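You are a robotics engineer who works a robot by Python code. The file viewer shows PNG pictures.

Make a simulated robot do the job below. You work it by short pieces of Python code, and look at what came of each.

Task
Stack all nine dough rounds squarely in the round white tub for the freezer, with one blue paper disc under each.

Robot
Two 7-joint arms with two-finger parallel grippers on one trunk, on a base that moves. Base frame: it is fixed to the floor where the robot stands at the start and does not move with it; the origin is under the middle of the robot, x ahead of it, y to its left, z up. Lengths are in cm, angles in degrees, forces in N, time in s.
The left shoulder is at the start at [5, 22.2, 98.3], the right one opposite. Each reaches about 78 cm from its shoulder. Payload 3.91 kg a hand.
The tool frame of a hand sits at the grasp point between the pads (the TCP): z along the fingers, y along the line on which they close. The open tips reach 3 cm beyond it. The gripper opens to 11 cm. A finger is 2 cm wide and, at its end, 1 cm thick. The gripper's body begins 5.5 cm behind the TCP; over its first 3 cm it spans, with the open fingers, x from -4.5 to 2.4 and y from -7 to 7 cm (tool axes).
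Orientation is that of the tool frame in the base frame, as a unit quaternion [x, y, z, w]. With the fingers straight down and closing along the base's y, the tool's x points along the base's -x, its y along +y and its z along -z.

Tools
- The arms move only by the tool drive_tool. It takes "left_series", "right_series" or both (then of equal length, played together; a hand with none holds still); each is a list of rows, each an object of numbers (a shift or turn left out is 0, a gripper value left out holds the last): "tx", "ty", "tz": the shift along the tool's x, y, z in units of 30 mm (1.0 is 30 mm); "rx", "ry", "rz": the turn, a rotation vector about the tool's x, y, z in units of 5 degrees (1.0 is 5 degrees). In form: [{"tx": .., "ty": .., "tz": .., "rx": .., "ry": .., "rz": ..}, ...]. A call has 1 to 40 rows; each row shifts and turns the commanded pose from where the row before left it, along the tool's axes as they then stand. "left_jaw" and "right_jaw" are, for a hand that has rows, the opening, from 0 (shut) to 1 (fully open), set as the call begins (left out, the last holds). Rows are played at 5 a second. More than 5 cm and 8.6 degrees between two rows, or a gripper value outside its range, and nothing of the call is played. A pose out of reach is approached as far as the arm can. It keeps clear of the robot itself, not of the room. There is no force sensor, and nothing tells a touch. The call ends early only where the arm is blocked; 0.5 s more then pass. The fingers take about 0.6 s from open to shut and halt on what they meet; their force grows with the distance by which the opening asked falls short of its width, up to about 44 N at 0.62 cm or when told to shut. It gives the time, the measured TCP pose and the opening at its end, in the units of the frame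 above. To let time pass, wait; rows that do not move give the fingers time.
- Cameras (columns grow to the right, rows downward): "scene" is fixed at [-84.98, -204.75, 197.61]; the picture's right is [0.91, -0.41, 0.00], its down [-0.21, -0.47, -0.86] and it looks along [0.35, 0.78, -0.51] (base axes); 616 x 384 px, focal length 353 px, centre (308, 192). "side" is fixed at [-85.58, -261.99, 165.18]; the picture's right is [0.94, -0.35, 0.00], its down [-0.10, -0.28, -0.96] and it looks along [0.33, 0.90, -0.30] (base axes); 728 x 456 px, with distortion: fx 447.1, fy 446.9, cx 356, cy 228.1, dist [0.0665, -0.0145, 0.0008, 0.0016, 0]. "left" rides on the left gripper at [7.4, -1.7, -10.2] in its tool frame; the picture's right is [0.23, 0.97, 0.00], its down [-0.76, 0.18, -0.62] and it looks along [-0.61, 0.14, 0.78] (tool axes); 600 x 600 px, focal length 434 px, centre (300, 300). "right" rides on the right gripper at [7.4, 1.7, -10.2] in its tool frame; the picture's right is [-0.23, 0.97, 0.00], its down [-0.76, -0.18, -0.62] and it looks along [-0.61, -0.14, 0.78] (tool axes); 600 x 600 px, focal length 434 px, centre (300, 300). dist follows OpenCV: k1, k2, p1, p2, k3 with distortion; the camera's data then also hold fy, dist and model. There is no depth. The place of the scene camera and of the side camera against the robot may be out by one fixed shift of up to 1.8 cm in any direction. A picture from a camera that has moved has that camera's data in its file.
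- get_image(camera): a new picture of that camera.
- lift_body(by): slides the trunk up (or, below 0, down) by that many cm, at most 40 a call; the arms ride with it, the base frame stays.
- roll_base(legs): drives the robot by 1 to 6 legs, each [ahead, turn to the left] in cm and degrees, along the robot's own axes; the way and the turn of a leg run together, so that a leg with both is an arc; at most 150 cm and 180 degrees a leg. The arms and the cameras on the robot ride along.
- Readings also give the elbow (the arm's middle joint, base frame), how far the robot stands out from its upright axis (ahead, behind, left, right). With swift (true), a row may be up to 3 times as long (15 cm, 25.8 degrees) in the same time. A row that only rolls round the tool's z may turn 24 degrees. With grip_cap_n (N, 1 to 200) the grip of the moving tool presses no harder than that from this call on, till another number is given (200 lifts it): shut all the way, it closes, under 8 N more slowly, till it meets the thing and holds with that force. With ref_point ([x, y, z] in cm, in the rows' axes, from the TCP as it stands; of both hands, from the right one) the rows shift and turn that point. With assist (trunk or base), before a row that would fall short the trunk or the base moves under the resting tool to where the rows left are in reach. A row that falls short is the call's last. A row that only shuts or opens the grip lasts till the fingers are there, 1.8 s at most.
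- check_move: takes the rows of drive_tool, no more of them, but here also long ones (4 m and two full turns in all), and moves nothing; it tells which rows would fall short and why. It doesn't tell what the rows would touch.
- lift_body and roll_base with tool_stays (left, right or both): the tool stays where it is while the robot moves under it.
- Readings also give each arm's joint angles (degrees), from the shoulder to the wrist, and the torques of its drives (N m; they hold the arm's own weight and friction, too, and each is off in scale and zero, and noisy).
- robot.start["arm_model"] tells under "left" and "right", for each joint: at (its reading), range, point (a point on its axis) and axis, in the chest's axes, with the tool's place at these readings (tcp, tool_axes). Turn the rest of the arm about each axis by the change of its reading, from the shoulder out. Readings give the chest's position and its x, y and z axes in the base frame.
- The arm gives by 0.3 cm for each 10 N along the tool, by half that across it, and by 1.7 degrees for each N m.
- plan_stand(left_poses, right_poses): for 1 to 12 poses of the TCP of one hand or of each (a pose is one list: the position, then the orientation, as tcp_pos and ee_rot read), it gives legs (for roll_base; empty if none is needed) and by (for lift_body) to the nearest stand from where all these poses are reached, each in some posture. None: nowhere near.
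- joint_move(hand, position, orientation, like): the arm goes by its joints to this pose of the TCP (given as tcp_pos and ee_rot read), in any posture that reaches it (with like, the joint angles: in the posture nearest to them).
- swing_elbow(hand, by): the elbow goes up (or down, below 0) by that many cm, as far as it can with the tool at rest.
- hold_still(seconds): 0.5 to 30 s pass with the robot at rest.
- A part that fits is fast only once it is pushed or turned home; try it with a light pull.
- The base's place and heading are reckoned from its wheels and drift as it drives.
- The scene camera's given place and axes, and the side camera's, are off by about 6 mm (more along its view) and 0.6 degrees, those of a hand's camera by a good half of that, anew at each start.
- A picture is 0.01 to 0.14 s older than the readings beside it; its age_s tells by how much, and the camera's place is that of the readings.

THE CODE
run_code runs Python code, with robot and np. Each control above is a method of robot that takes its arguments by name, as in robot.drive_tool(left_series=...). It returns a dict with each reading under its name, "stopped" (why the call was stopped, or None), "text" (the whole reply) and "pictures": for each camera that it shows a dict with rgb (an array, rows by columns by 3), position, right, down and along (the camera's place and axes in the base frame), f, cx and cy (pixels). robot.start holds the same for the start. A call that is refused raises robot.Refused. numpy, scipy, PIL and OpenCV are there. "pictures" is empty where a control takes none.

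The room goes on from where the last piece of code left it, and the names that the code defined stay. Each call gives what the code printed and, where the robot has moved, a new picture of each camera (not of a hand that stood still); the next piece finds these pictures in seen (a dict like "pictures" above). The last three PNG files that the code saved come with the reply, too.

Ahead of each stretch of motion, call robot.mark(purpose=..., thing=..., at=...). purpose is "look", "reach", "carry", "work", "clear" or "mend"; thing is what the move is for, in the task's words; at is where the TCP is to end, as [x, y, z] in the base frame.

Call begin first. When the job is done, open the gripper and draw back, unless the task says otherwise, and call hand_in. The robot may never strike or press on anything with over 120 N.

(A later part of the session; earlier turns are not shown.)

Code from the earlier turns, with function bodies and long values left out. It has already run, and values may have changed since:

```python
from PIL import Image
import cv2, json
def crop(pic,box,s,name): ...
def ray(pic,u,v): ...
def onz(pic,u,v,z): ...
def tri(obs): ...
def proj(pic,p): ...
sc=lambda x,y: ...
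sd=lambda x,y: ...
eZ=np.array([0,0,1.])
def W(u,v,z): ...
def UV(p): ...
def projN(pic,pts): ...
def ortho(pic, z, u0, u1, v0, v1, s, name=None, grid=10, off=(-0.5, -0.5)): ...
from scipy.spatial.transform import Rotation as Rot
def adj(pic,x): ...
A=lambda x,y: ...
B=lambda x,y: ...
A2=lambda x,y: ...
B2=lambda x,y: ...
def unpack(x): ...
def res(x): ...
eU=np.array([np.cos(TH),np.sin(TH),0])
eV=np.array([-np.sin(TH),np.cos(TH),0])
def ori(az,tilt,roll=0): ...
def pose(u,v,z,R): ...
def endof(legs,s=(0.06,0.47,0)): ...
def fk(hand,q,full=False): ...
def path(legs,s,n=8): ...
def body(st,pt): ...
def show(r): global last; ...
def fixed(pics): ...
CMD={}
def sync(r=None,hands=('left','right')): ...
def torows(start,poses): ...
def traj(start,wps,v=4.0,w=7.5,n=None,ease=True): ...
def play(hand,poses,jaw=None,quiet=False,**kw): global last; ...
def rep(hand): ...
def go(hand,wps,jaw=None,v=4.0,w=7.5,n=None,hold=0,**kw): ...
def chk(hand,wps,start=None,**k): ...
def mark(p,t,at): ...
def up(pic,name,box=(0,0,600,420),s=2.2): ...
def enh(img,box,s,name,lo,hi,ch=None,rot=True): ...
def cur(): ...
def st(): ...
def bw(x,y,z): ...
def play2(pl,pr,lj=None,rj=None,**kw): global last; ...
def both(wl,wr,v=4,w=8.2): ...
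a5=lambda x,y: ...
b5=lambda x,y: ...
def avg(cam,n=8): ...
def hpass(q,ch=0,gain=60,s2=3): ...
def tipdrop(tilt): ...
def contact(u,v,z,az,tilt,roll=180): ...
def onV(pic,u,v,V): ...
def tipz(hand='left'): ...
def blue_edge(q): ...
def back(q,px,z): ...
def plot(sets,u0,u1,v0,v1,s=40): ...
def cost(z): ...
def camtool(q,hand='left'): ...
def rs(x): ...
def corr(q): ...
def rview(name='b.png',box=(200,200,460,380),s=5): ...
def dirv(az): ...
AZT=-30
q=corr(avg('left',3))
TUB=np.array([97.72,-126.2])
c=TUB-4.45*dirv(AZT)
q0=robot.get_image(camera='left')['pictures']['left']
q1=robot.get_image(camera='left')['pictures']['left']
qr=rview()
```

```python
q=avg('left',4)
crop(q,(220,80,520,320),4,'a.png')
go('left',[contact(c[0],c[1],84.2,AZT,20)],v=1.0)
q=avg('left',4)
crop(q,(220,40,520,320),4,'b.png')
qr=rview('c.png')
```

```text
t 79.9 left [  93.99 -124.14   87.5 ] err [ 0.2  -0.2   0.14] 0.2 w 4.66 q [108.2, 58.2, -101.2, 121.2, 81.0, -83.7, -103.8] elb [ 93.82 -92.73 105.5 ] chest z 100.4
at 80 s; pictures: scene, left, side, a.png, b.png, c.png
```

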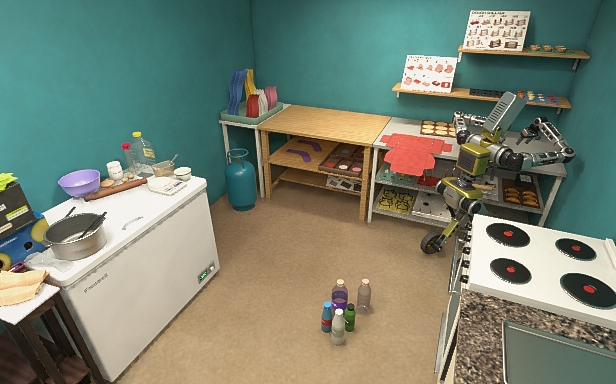

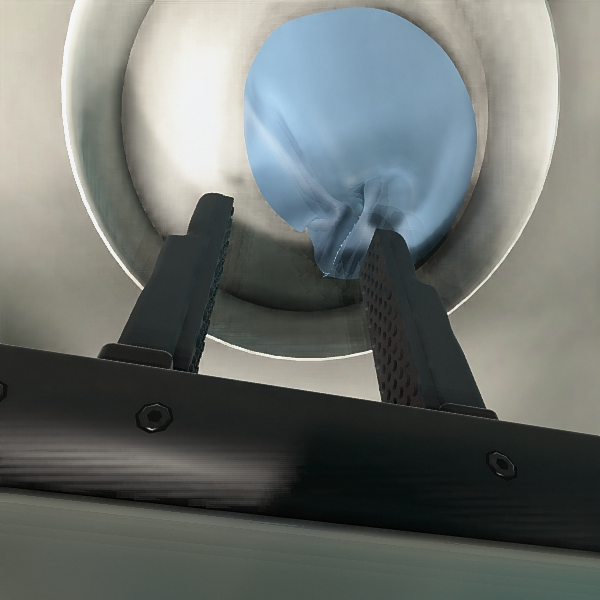

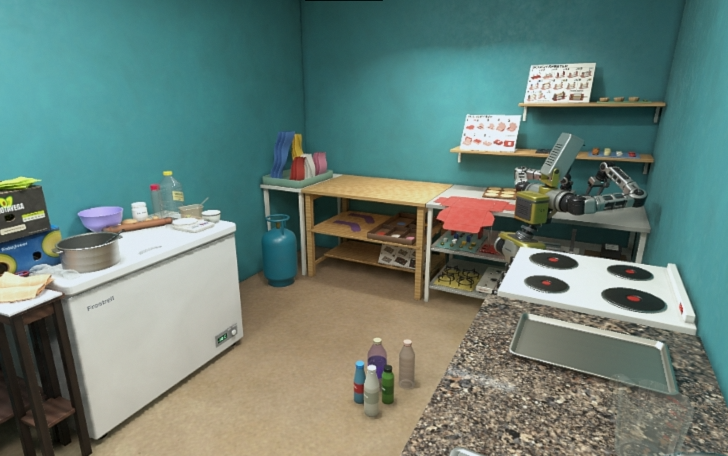

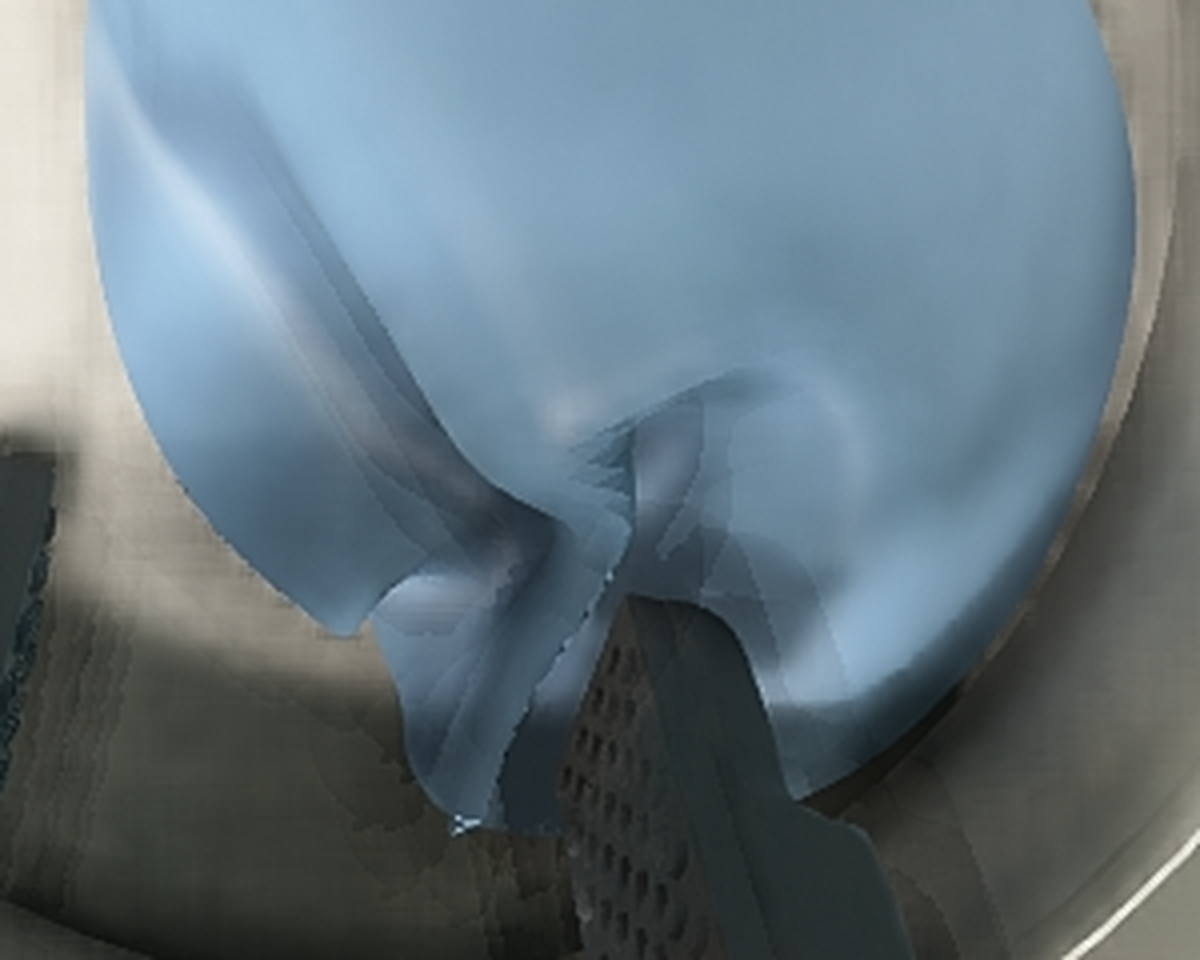

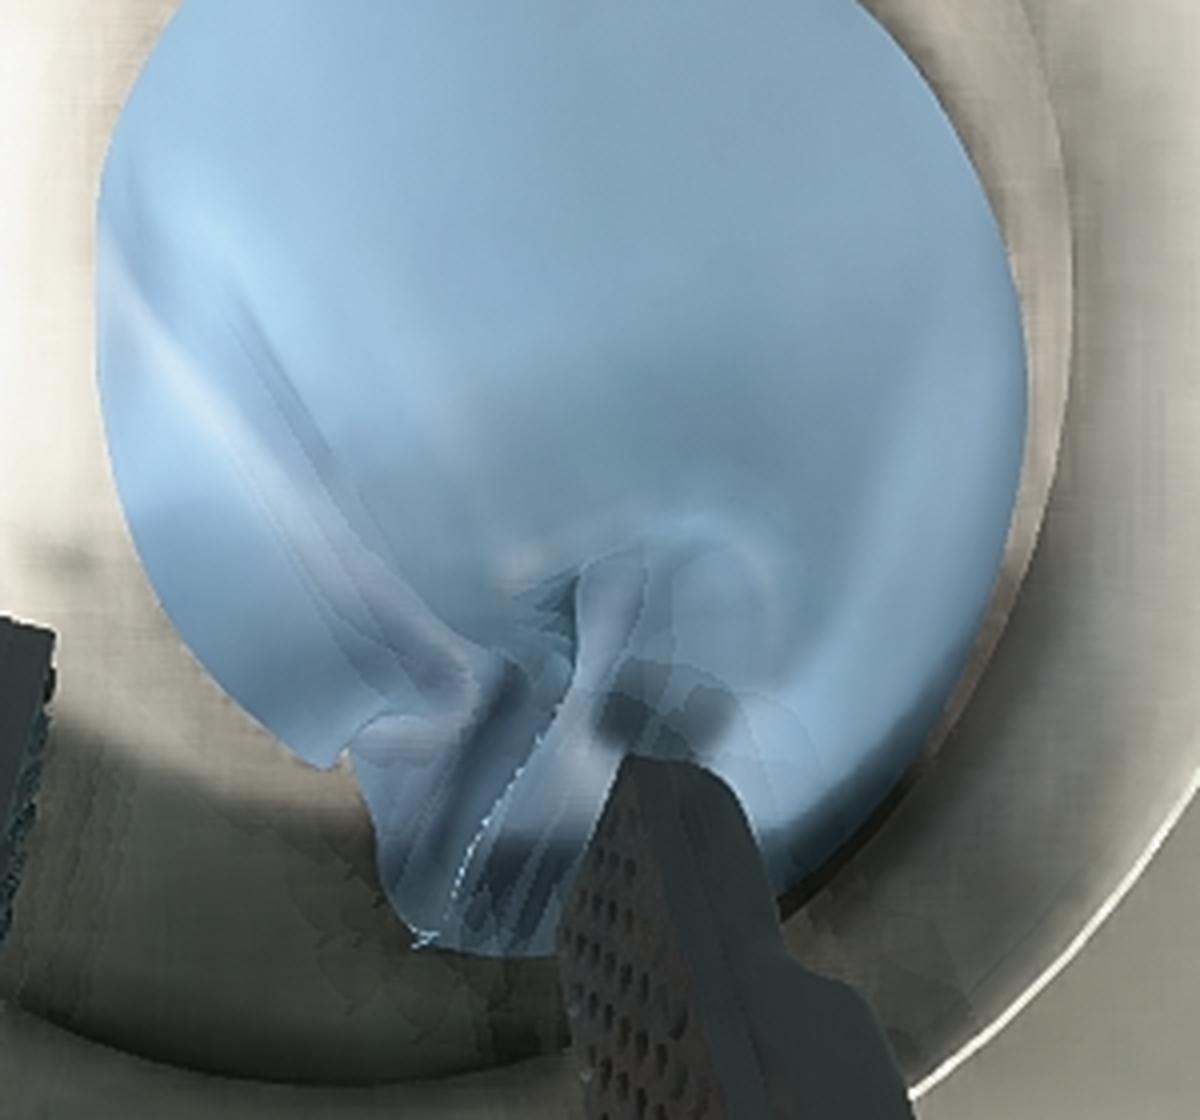

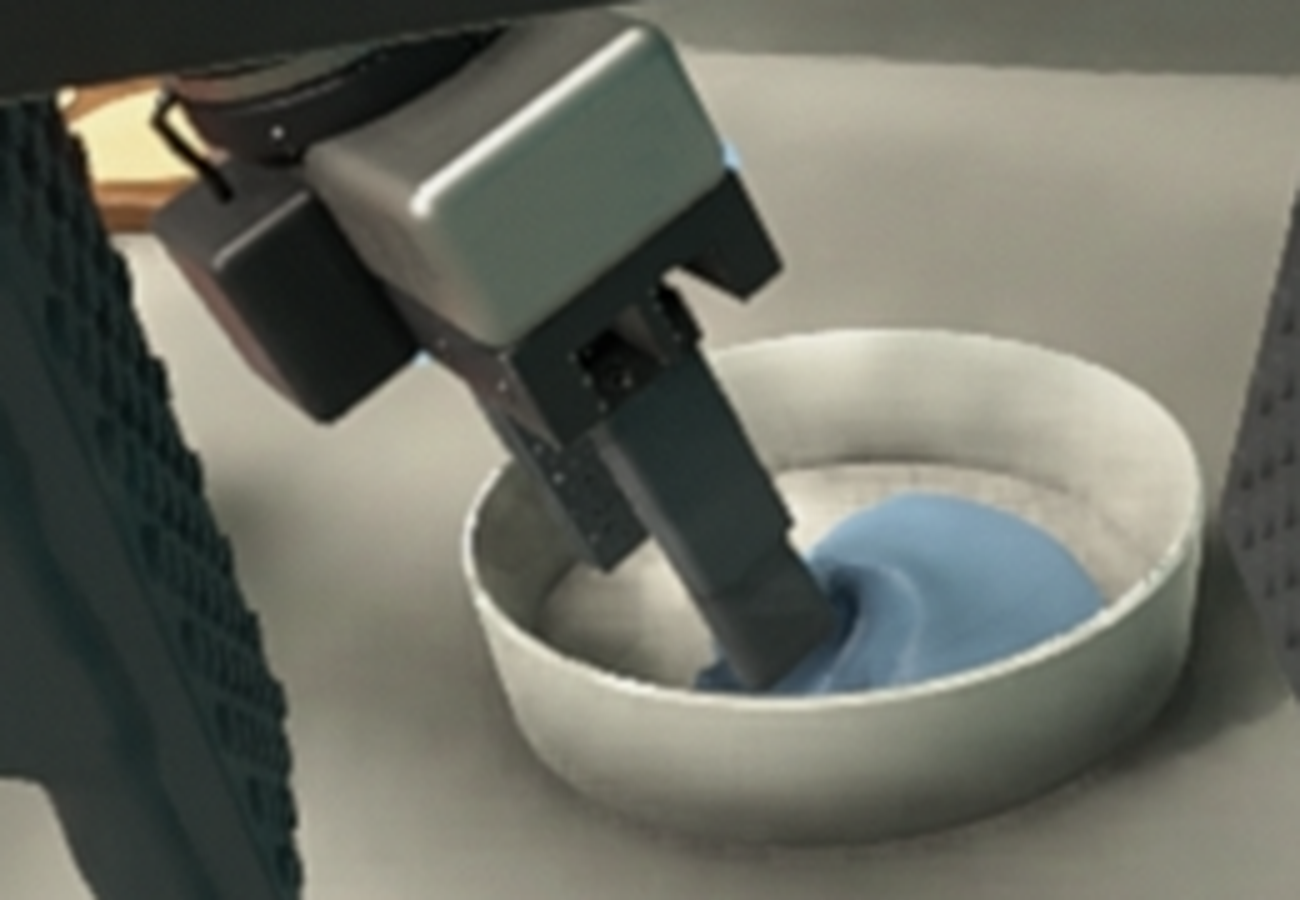

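```python
def ortho_az(pic,z,cen,az,half=8,s=45,grid=1,name=None,circles=()):
    """top view about cen, picture up = az direction; labels: a (ahead) and l (left) offsets"""
    n=int(2*half*s);t=half-(np.arange(n)+.5)/s
    a=dirv(az);l=dirv(az+90)
    uv=np.array(cen)+t[:,None,None]*a+t[None,:,None]*l
    pts=uv[...,:1]*eU+uv[...,1:]*eV+z*eZ
    x,y=projN(pic,pts)
    im=np.ascontiguousarray(cv2.remap(pic['rgb'],(x-.5).astype('f4'),(y-.5).astype('f4'),cv2.INTER_CUBIC))
    ov=im.copy()
    if grid:
        for k in np.arange(-np.floor(half/grid)*grid,half+.01,grid):
            p=int((half-k)*s);cv2.line(ov,(0,p),(n,p),(0,255,255));cv2.line(ov,(p,0),(p,n),(0,255,255))
        im=cv2.addWeighted(im,.78,ov,.22,0)
        for k in np.arange(-np.floor(half/grid)*grid,half+.01,grid):
            p=int((half-k)*s);cv2.putText(im,'%g'%k,(2,p-2),0,.4,(255,0,0));cv2.putText(im,'%g'%k,(p+2,12),0,.4,(255,0,0))
    for r in circles: cv2.circle(im,(n//2,n//2),int(r*s),(255,0,255),1)
    if name:Image.fromarray(im).save(name)
    return im
qa=corr(q)
ortho_az(qa,82.5,TUB,AZT,8,65,name='a.png',circles=(5.5,))
```

```text
at 80 s; pictures: a.png
```

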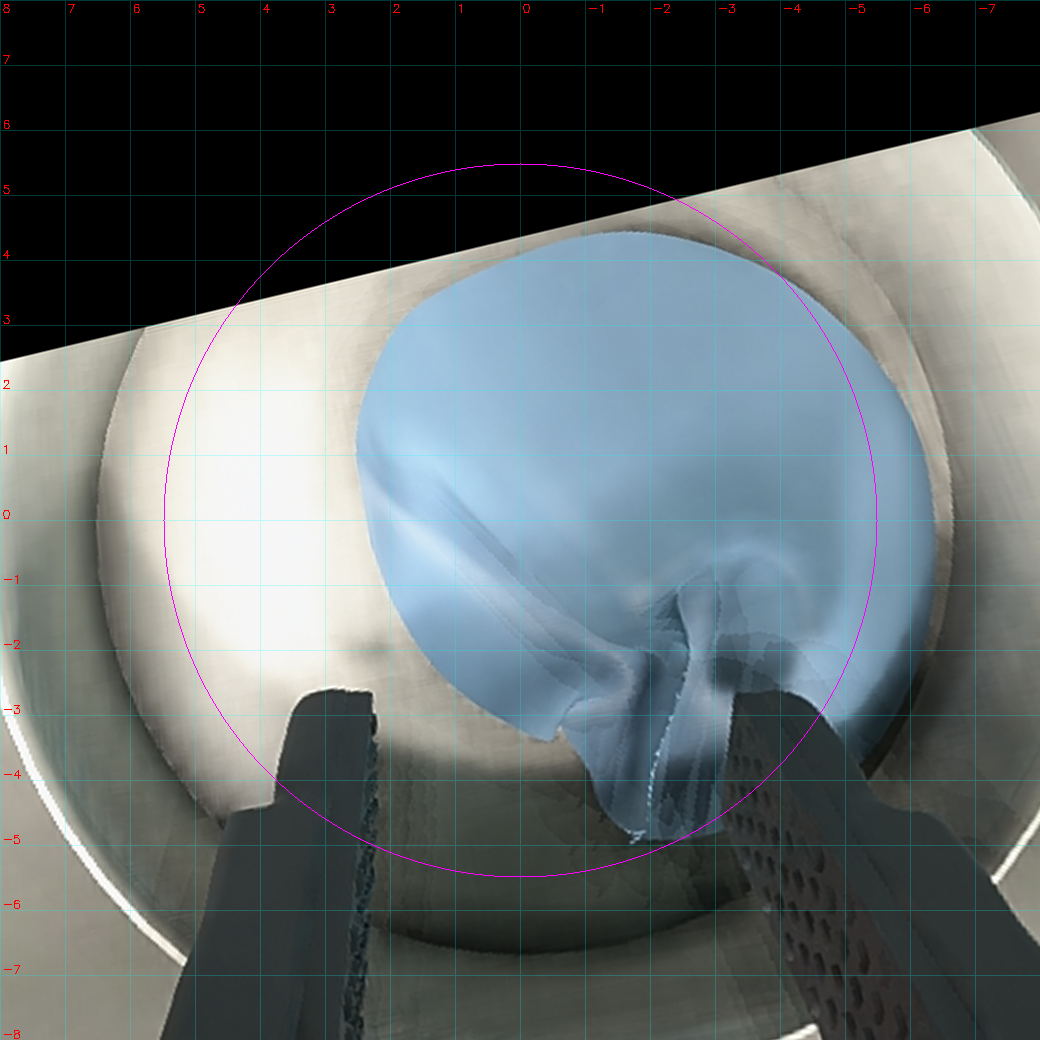

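```python
def tb(a,l,z,az=AZT,tilt=20,fr=AZT):
    c=TUB+a*dirv(fr)+l*dirv(fr+90);return contact(c[0],c[1],z,az,tilt)
def lview(name='a.png',z=82.5,n=3,circles=(5.5,),cen=None,az=AZT):
    q=corr(avg('left',n));ortho_az(q,z,TUB if cen is None else cen,az,8,55,name=name,circles=circles);return q
mark('mend','blue paper disc',tb(-2.8,0,82.2)[0])
ps=traj(CMD['left'],[tb(-2.8,-1.8,85.0,-42,6)],v=1.5,w=5)
ps+=traj(ps[-1],[tb(-2.8,-1.8,82.15,-42,6)],v=1.0)
play('left',ps,jaw=0.3);print(tipz(),last['left_joint torques'])
lview('a.png')
```

```text
t 82.1 left [  94.85 -126.84   85.61] err [-0.06 -0.03  0.37] 0.5 w 3.23 q [104.0, 50.3, -100.7, 104.6, 93.5, -84.3, -125.1] elb [ 94.63 -96.85 105.22] chest z 100.59
[  94.35 -126.41   82.52] [5.27, -1.68, 3.42, 0.22, 0.46, 0.13, -0.02]
at 82 s; pictures: scene, left, side, a.png
```

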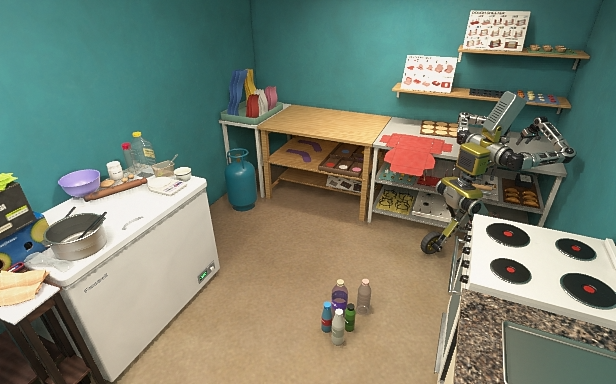

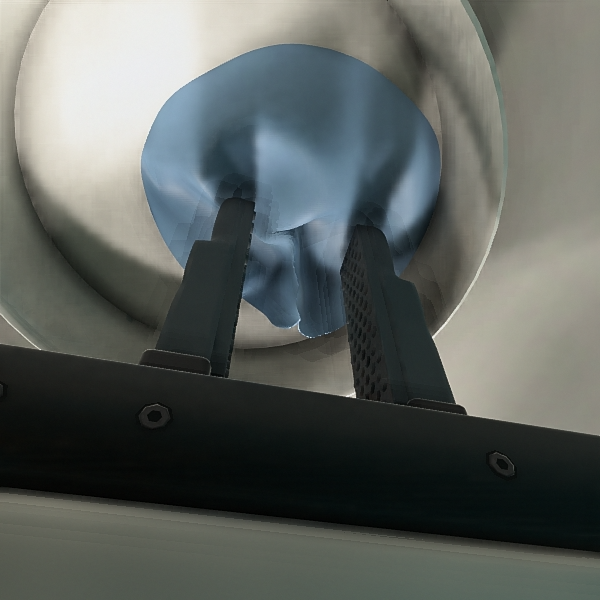

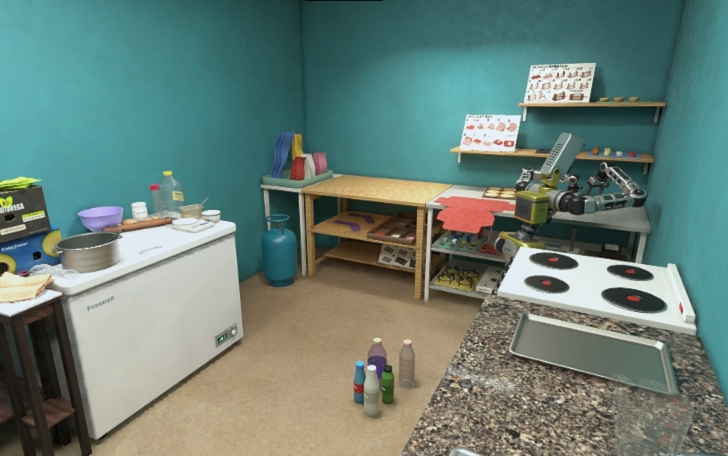

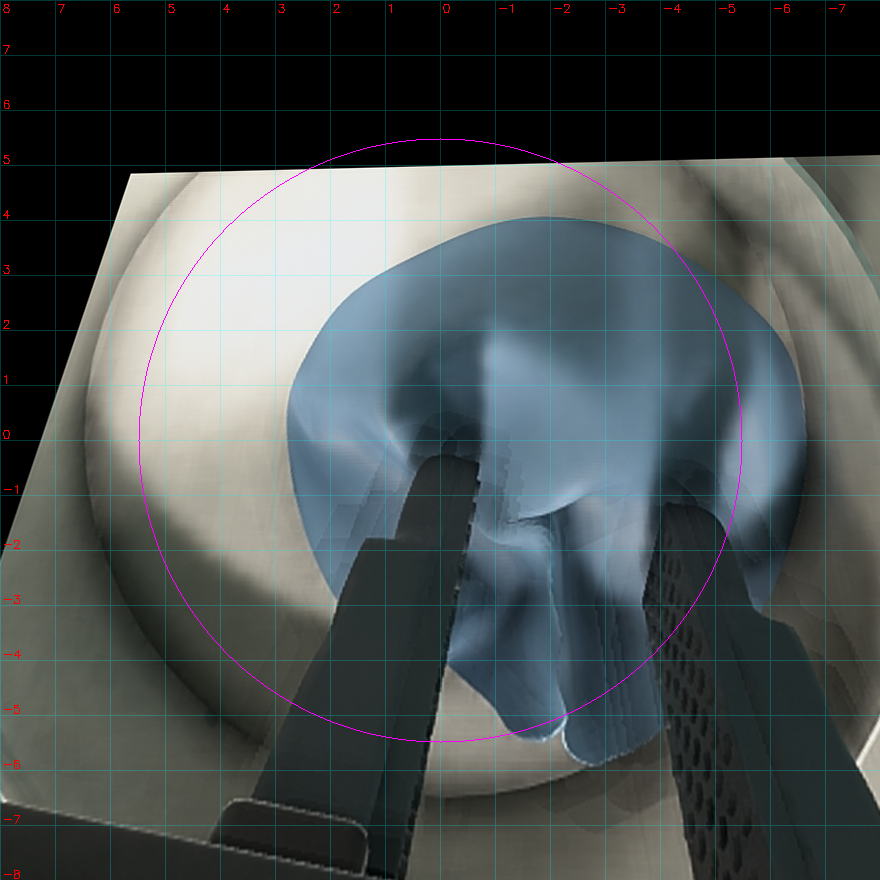

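```python
go('left',[tb(-2.5,0.2,82.2,-42,6)],v=0.8);print(tipz())
play('left',[CMD['left']],jaw=0.48);
q=lview('a.png')
play('left',[CMD['left']],jaw=0.62);print(tipz())
q=lview('b.png')
```

```text
t 83.6 left [  96.16 -125.38   85.62] err [ 0.   -0.15  0.33] 0.3 w 3.25 q [103.9, 53.5, -100.5, 104.8, 93.4, -84.7, -128.2] elb [ 94.69 -94.9  105.15] chest z 100.58
[  95.65 -124.94   82.53]
t 84.1 left [  96.23 -125.33   85.7 ] err [ 0.07 -0.1   0.41] 0.2 w 5.22 q [103.8, 53.7, -100.5, 105.0, 93.2, -84.6, -128.2] elb [ 94.45 -95.02 105.  ] chest z 100.58
t 84.7 left [  96.16 -125.38   85.52] err [ 0.   -0.15  0.23] 0.4 w 6.84 q [103.8, 53.2, -100.6, 104.7, 93.3, -85.0, -128.2] elb [ 94.58 -95.34 105.01] chest z 100.59
[  95.67 -124.91   82.43]
at 85 s; pictures: scene, left, side, a.png, b.png
```

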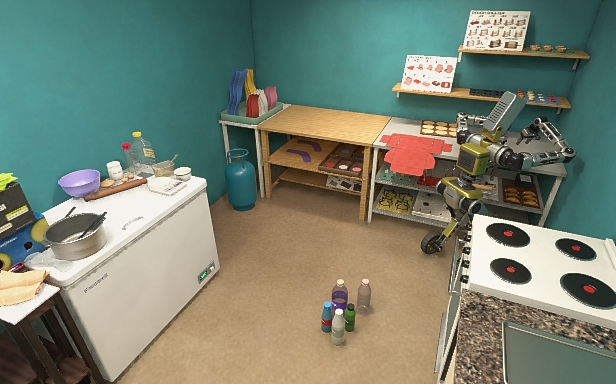

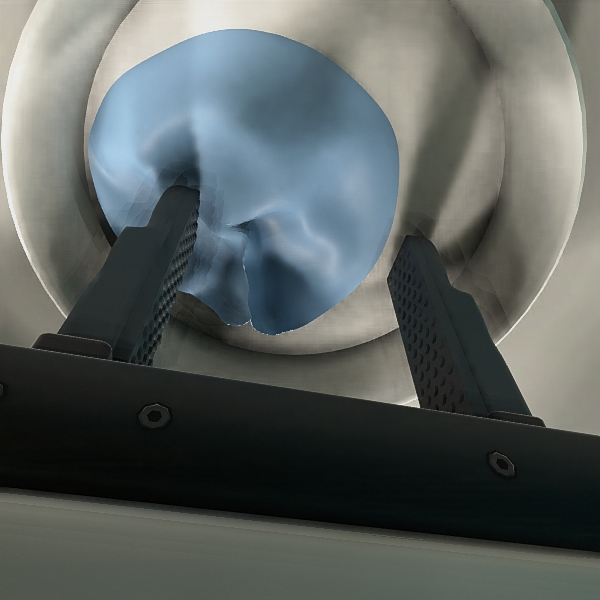

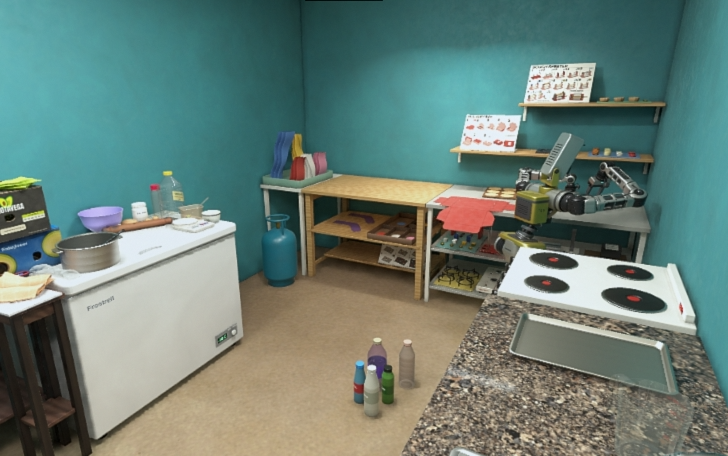

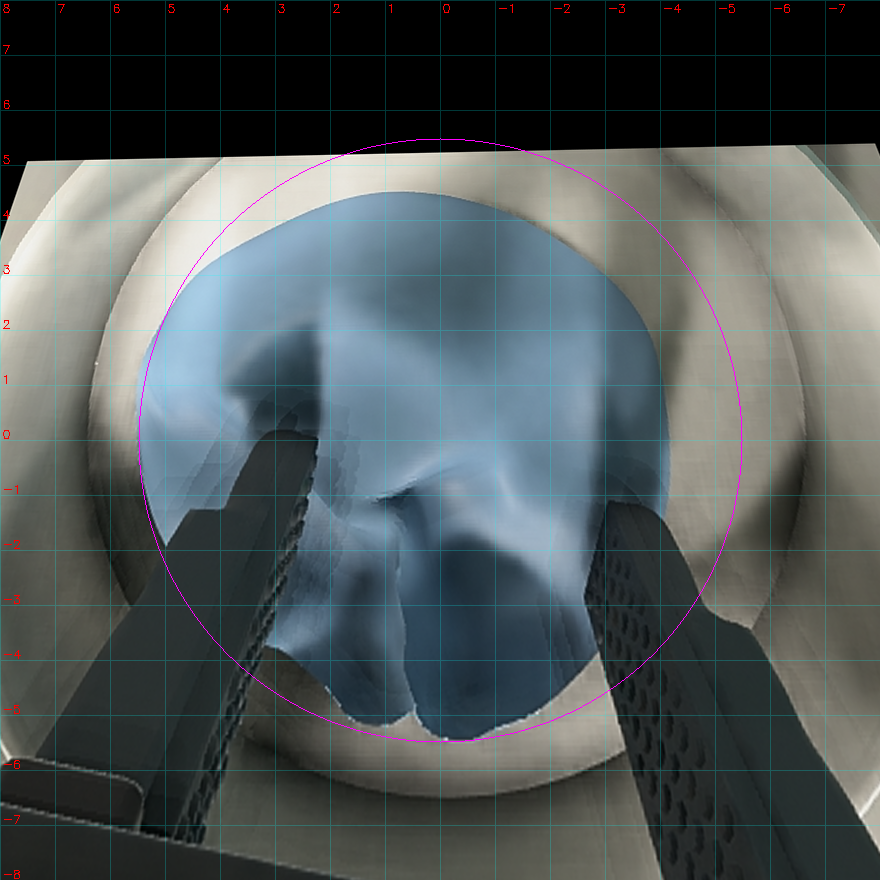

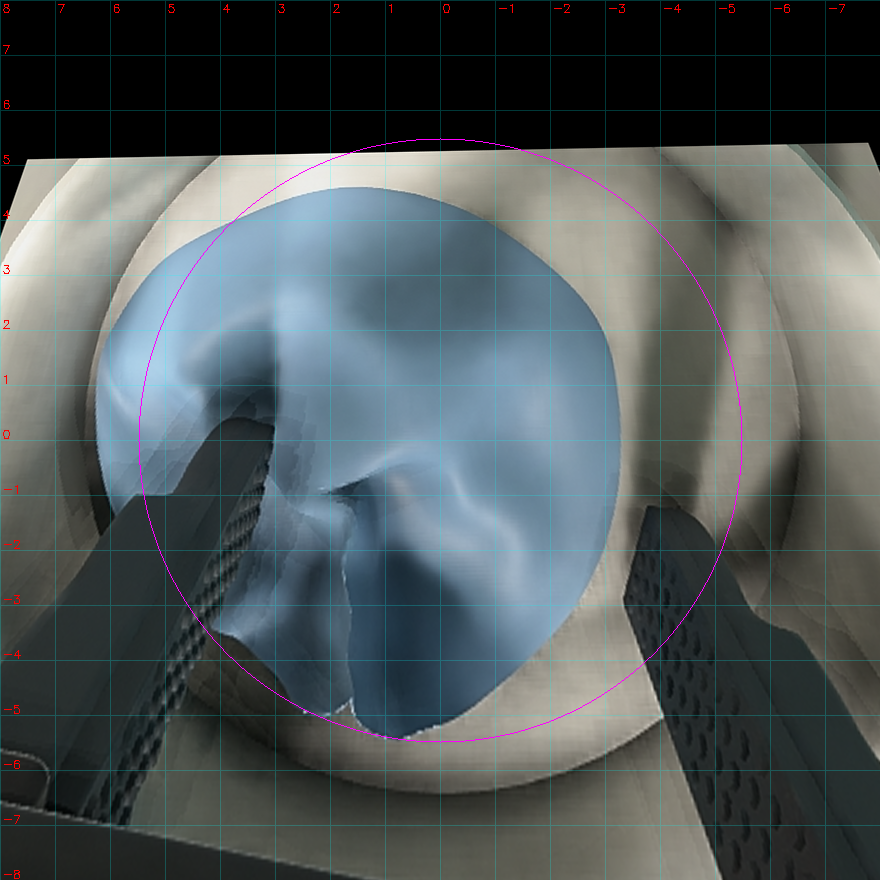

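```python
enh(q['f32'],(150,170,370,350),6,'a.png',20,190,rot=False)
qr=rview('b.png')
Rm=Rot.from_quat(last['left_ee_rot']);print('y axis',UV(Rm.apply([0,1,0])))
print(Rm.apply([0,1,0])[2]*57.3,last['left_ee_rot'])
```

```text
y axis [-0.67 -0.74 -0.01]
-0.3491657464912588 [0.999, -0.001, 0.052, -0.003]
at 85 s; pictures: a.png, b.png
```

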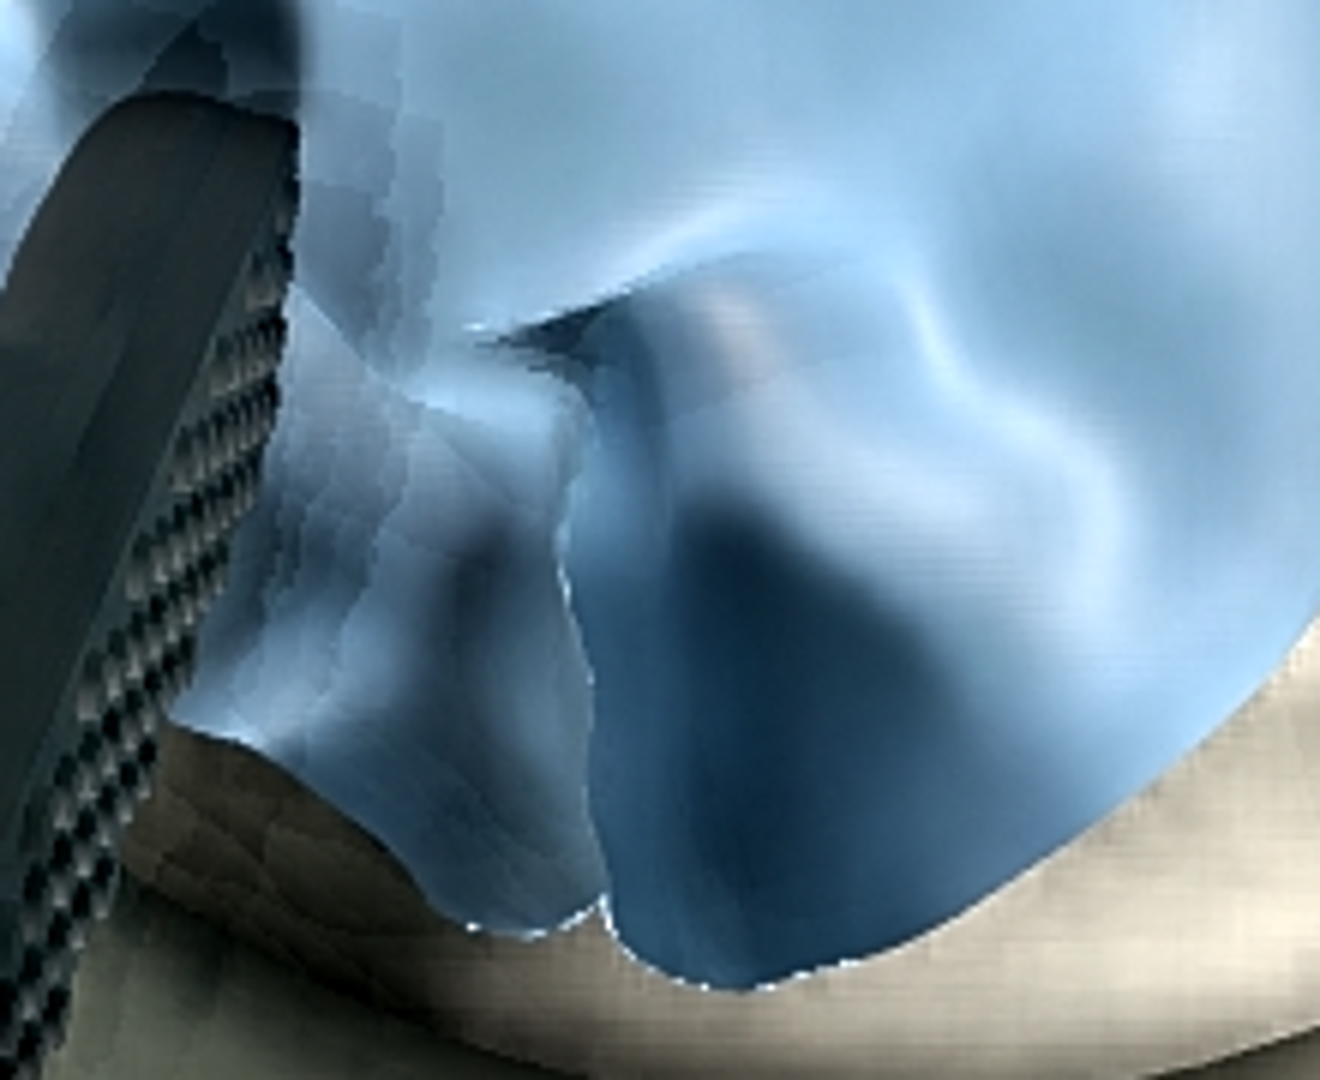

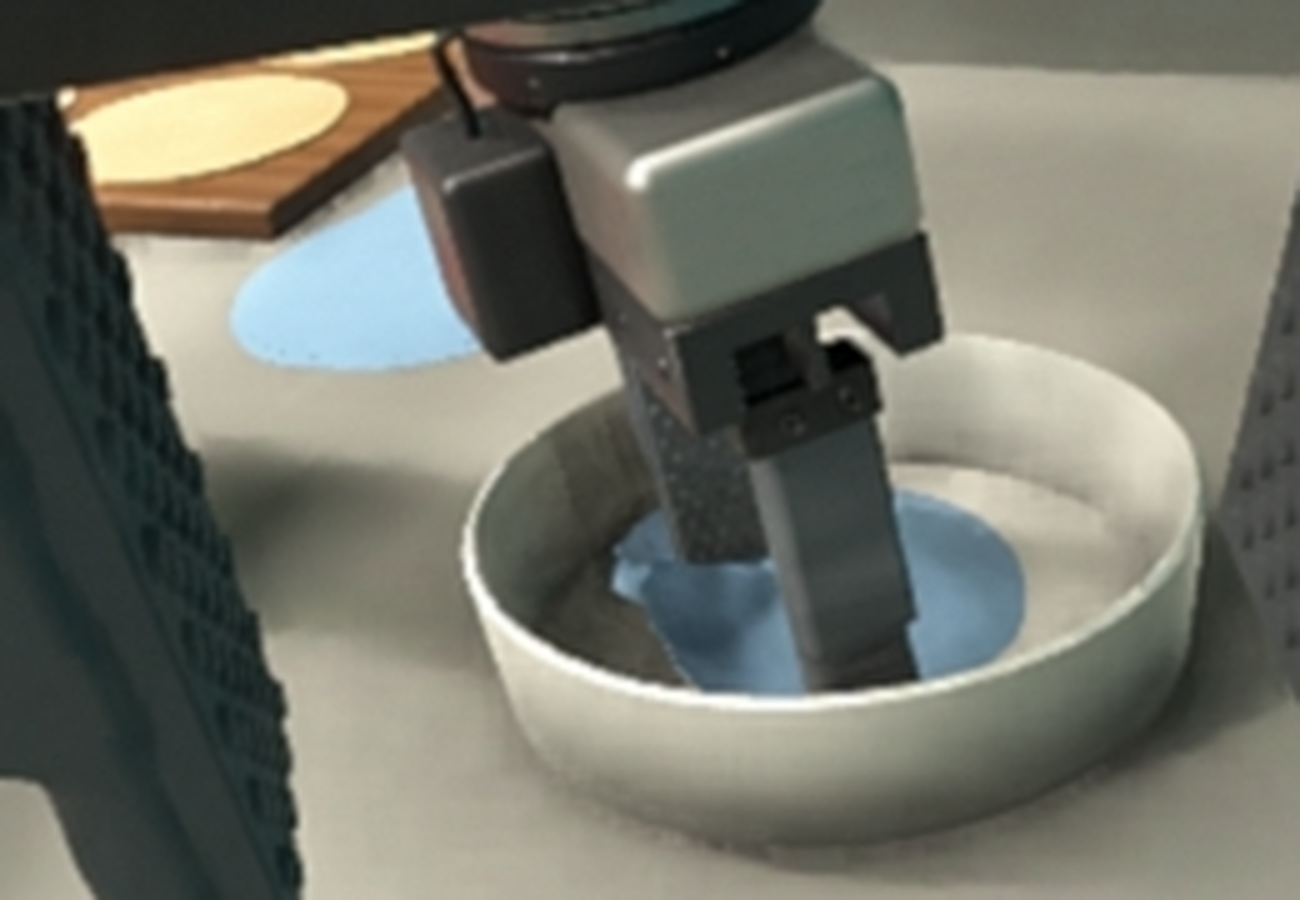

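```python
mark('mend','blue paper disc',tb(-3.6,0.2,82.0)[0])
go('left',[tb(-2.6,0.3,84.3,-38,8)],v=1.2)
ps=traj(CMD['left'],[tb(-3.4,1.65,84.0,-32,8)],v=1.0,w=4)
ps+=traj(ps[-1],[tb(-3.4,1.65,82.0,-32,8)],v=0.8)
play('left',ps,jaw=0.25);print(tipz(),last['left_joint torques'],Rot.from_quat(last['left_ee_rot']).apply([0,1,0])[2]*57.3)
q=lview('a.png')
go('left',[tb(-3.4,0.1,82.0,-32,8)],v=0.6)
play('left',[CMD['left']],jaw=0.33);print(tipz(),Rot.from_quat(last['left_ee_rot']).apply([0,1,0])[2]*57.3)
q=lview('b.png')
```

```text
t 85.5 left [  96.18 -125.07   87.46] err [ 0.11 -0.08  0.05] 0.2 w 6.85 q [105.9, 54.4, -99.2, 106.6, 93.2, -86.7, -123.3] elb [ 94.59 -94.76 105.35] chest z 100.58
t 87.1 left [  96.22 -123.47   85.47] err [ 0.13 -0.09  0.36] 0.3 w 2.72 q [106.4, 57.1, -102.5, 109.6, 91.4, -84.5, -117.3] elb [ 93.98 -93.11 105.12] chest z 100.24
[  95.75 -123.17   82.36] [4.95, -1.77, 4.04, -0.45, 0.12, 0.28, -0.09] -0.08772526270030444
t 88.2 left [  95.47 -124.89   85.59] err [ 0.16 -0.18  0.48] 0.3 w 2.72 q [105.9, 54.4, -102.0, 108.9, 91.5, -84.5, -115.2] elb [ 94.18 -94.8  104.99] chest z 100.24
t 88.8 left [  95.38 -124.88   85.53] err [ 0.07 -0.16  0.42] 0.2 w 3.58 q [105.8, 54.2, -101.9, 108.6, 91.7, -84.5, -115.2] elb [ 94.27 -94.66 105.04] chest z 100.24
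[  94.89 -124.58   82.42] 0.13627792406353526
at 89 s; pictures: scene, left, side, a.png, b.png
```

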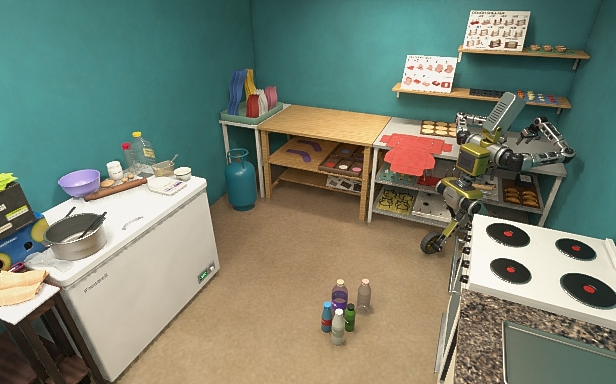

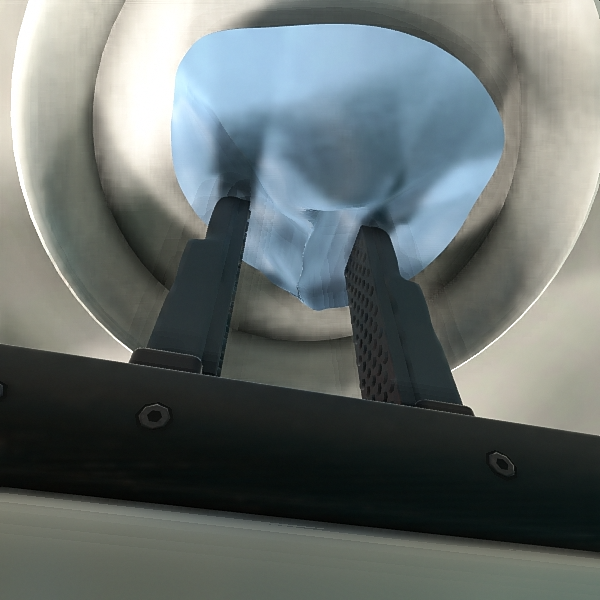

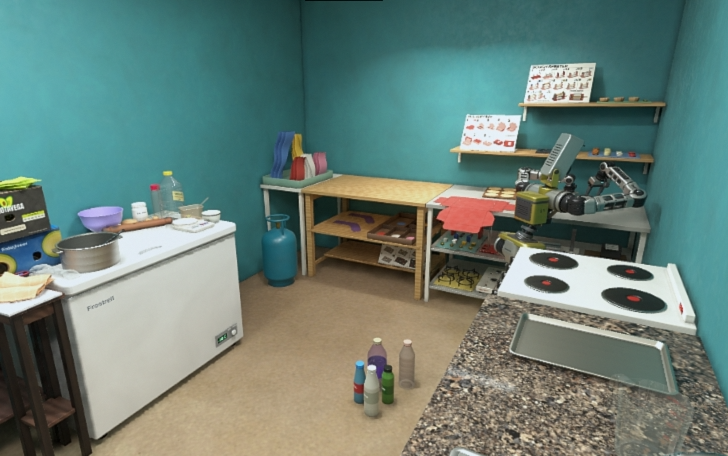

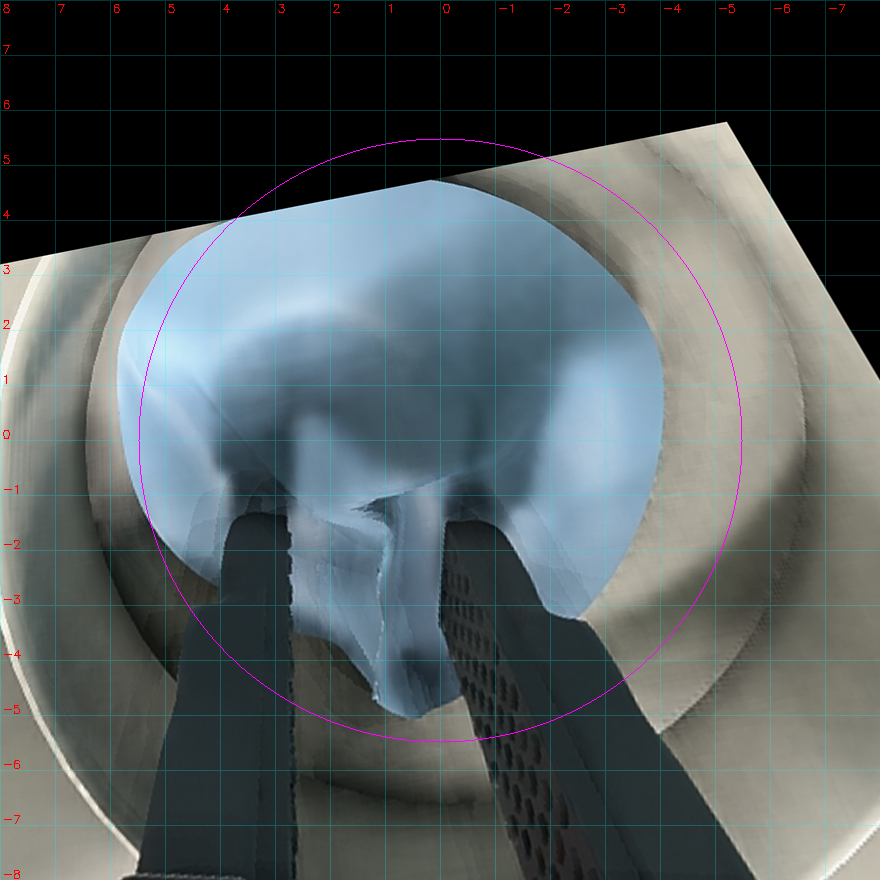

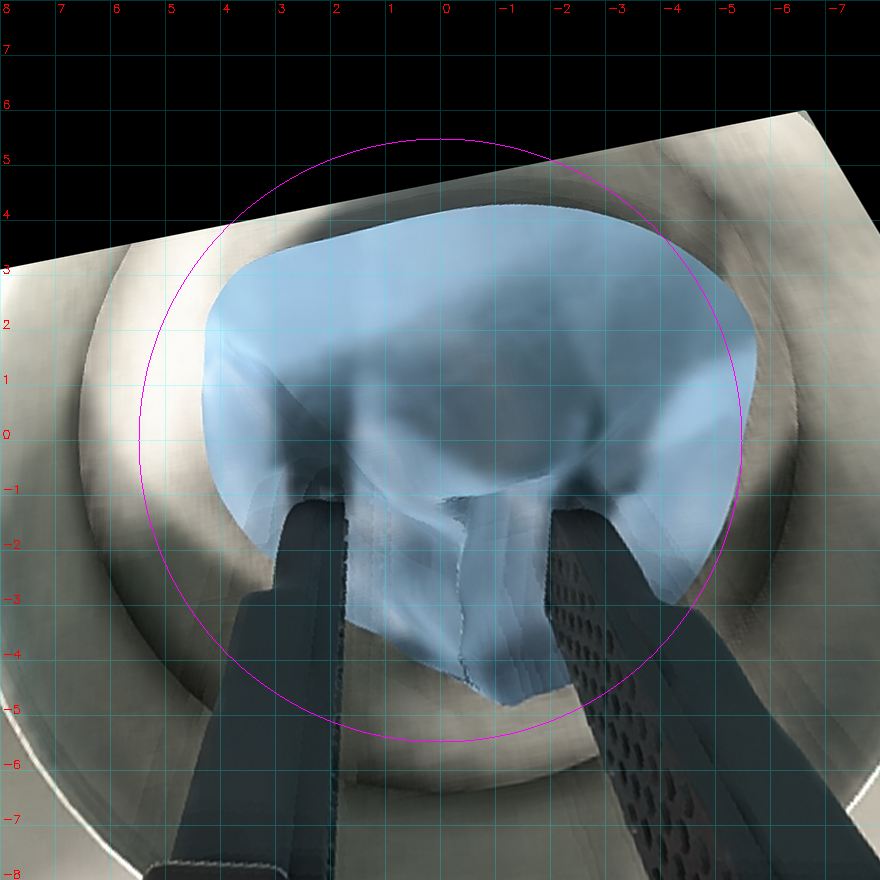

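```python
play('left',[CMD['left']],jaw=0.42);print(tipz(),Rot.from_quat(last['left_ee_rot']).apply([0,1,0])[2]*57.3)
q=lview('a.png')
rview('c.png')
play('left',[CMD['left']],jaw=0.52);print(tipz(),Rot.from_quat(last['left_ee_rot']).apply([0,1,0])[2]*57.3)
q=lview('b.png')
```

```text
t 89.4 left [  95.36 -124.83   85.53] err [ 0.04 -0.11  0.42] 0.3 w 4.5 q [105.8, 54.4, -101.9, 108.9, 91.5, -84.3, -114.9] elb [ 94.32 -94.56 105.13] chest z 100.24
[  94.88 -124.54   82.42] 0.15727355901189383
t 90.4 left [  95.39 -124.85   85.51] err [ 0.08 -0.13  0.4 ] 0.5 w 5.7 q [105.7, 54.3, -101.9, 108.6, 91.8, -84.4, -115.1] elb [ 94.32 -94.56 105.13] chest z 100.23
[  94.9  -124.56   82.4 ] 0.2773229944575991
at 90 s; pictures: scene, left, side, a.png, c.png, b.png
```

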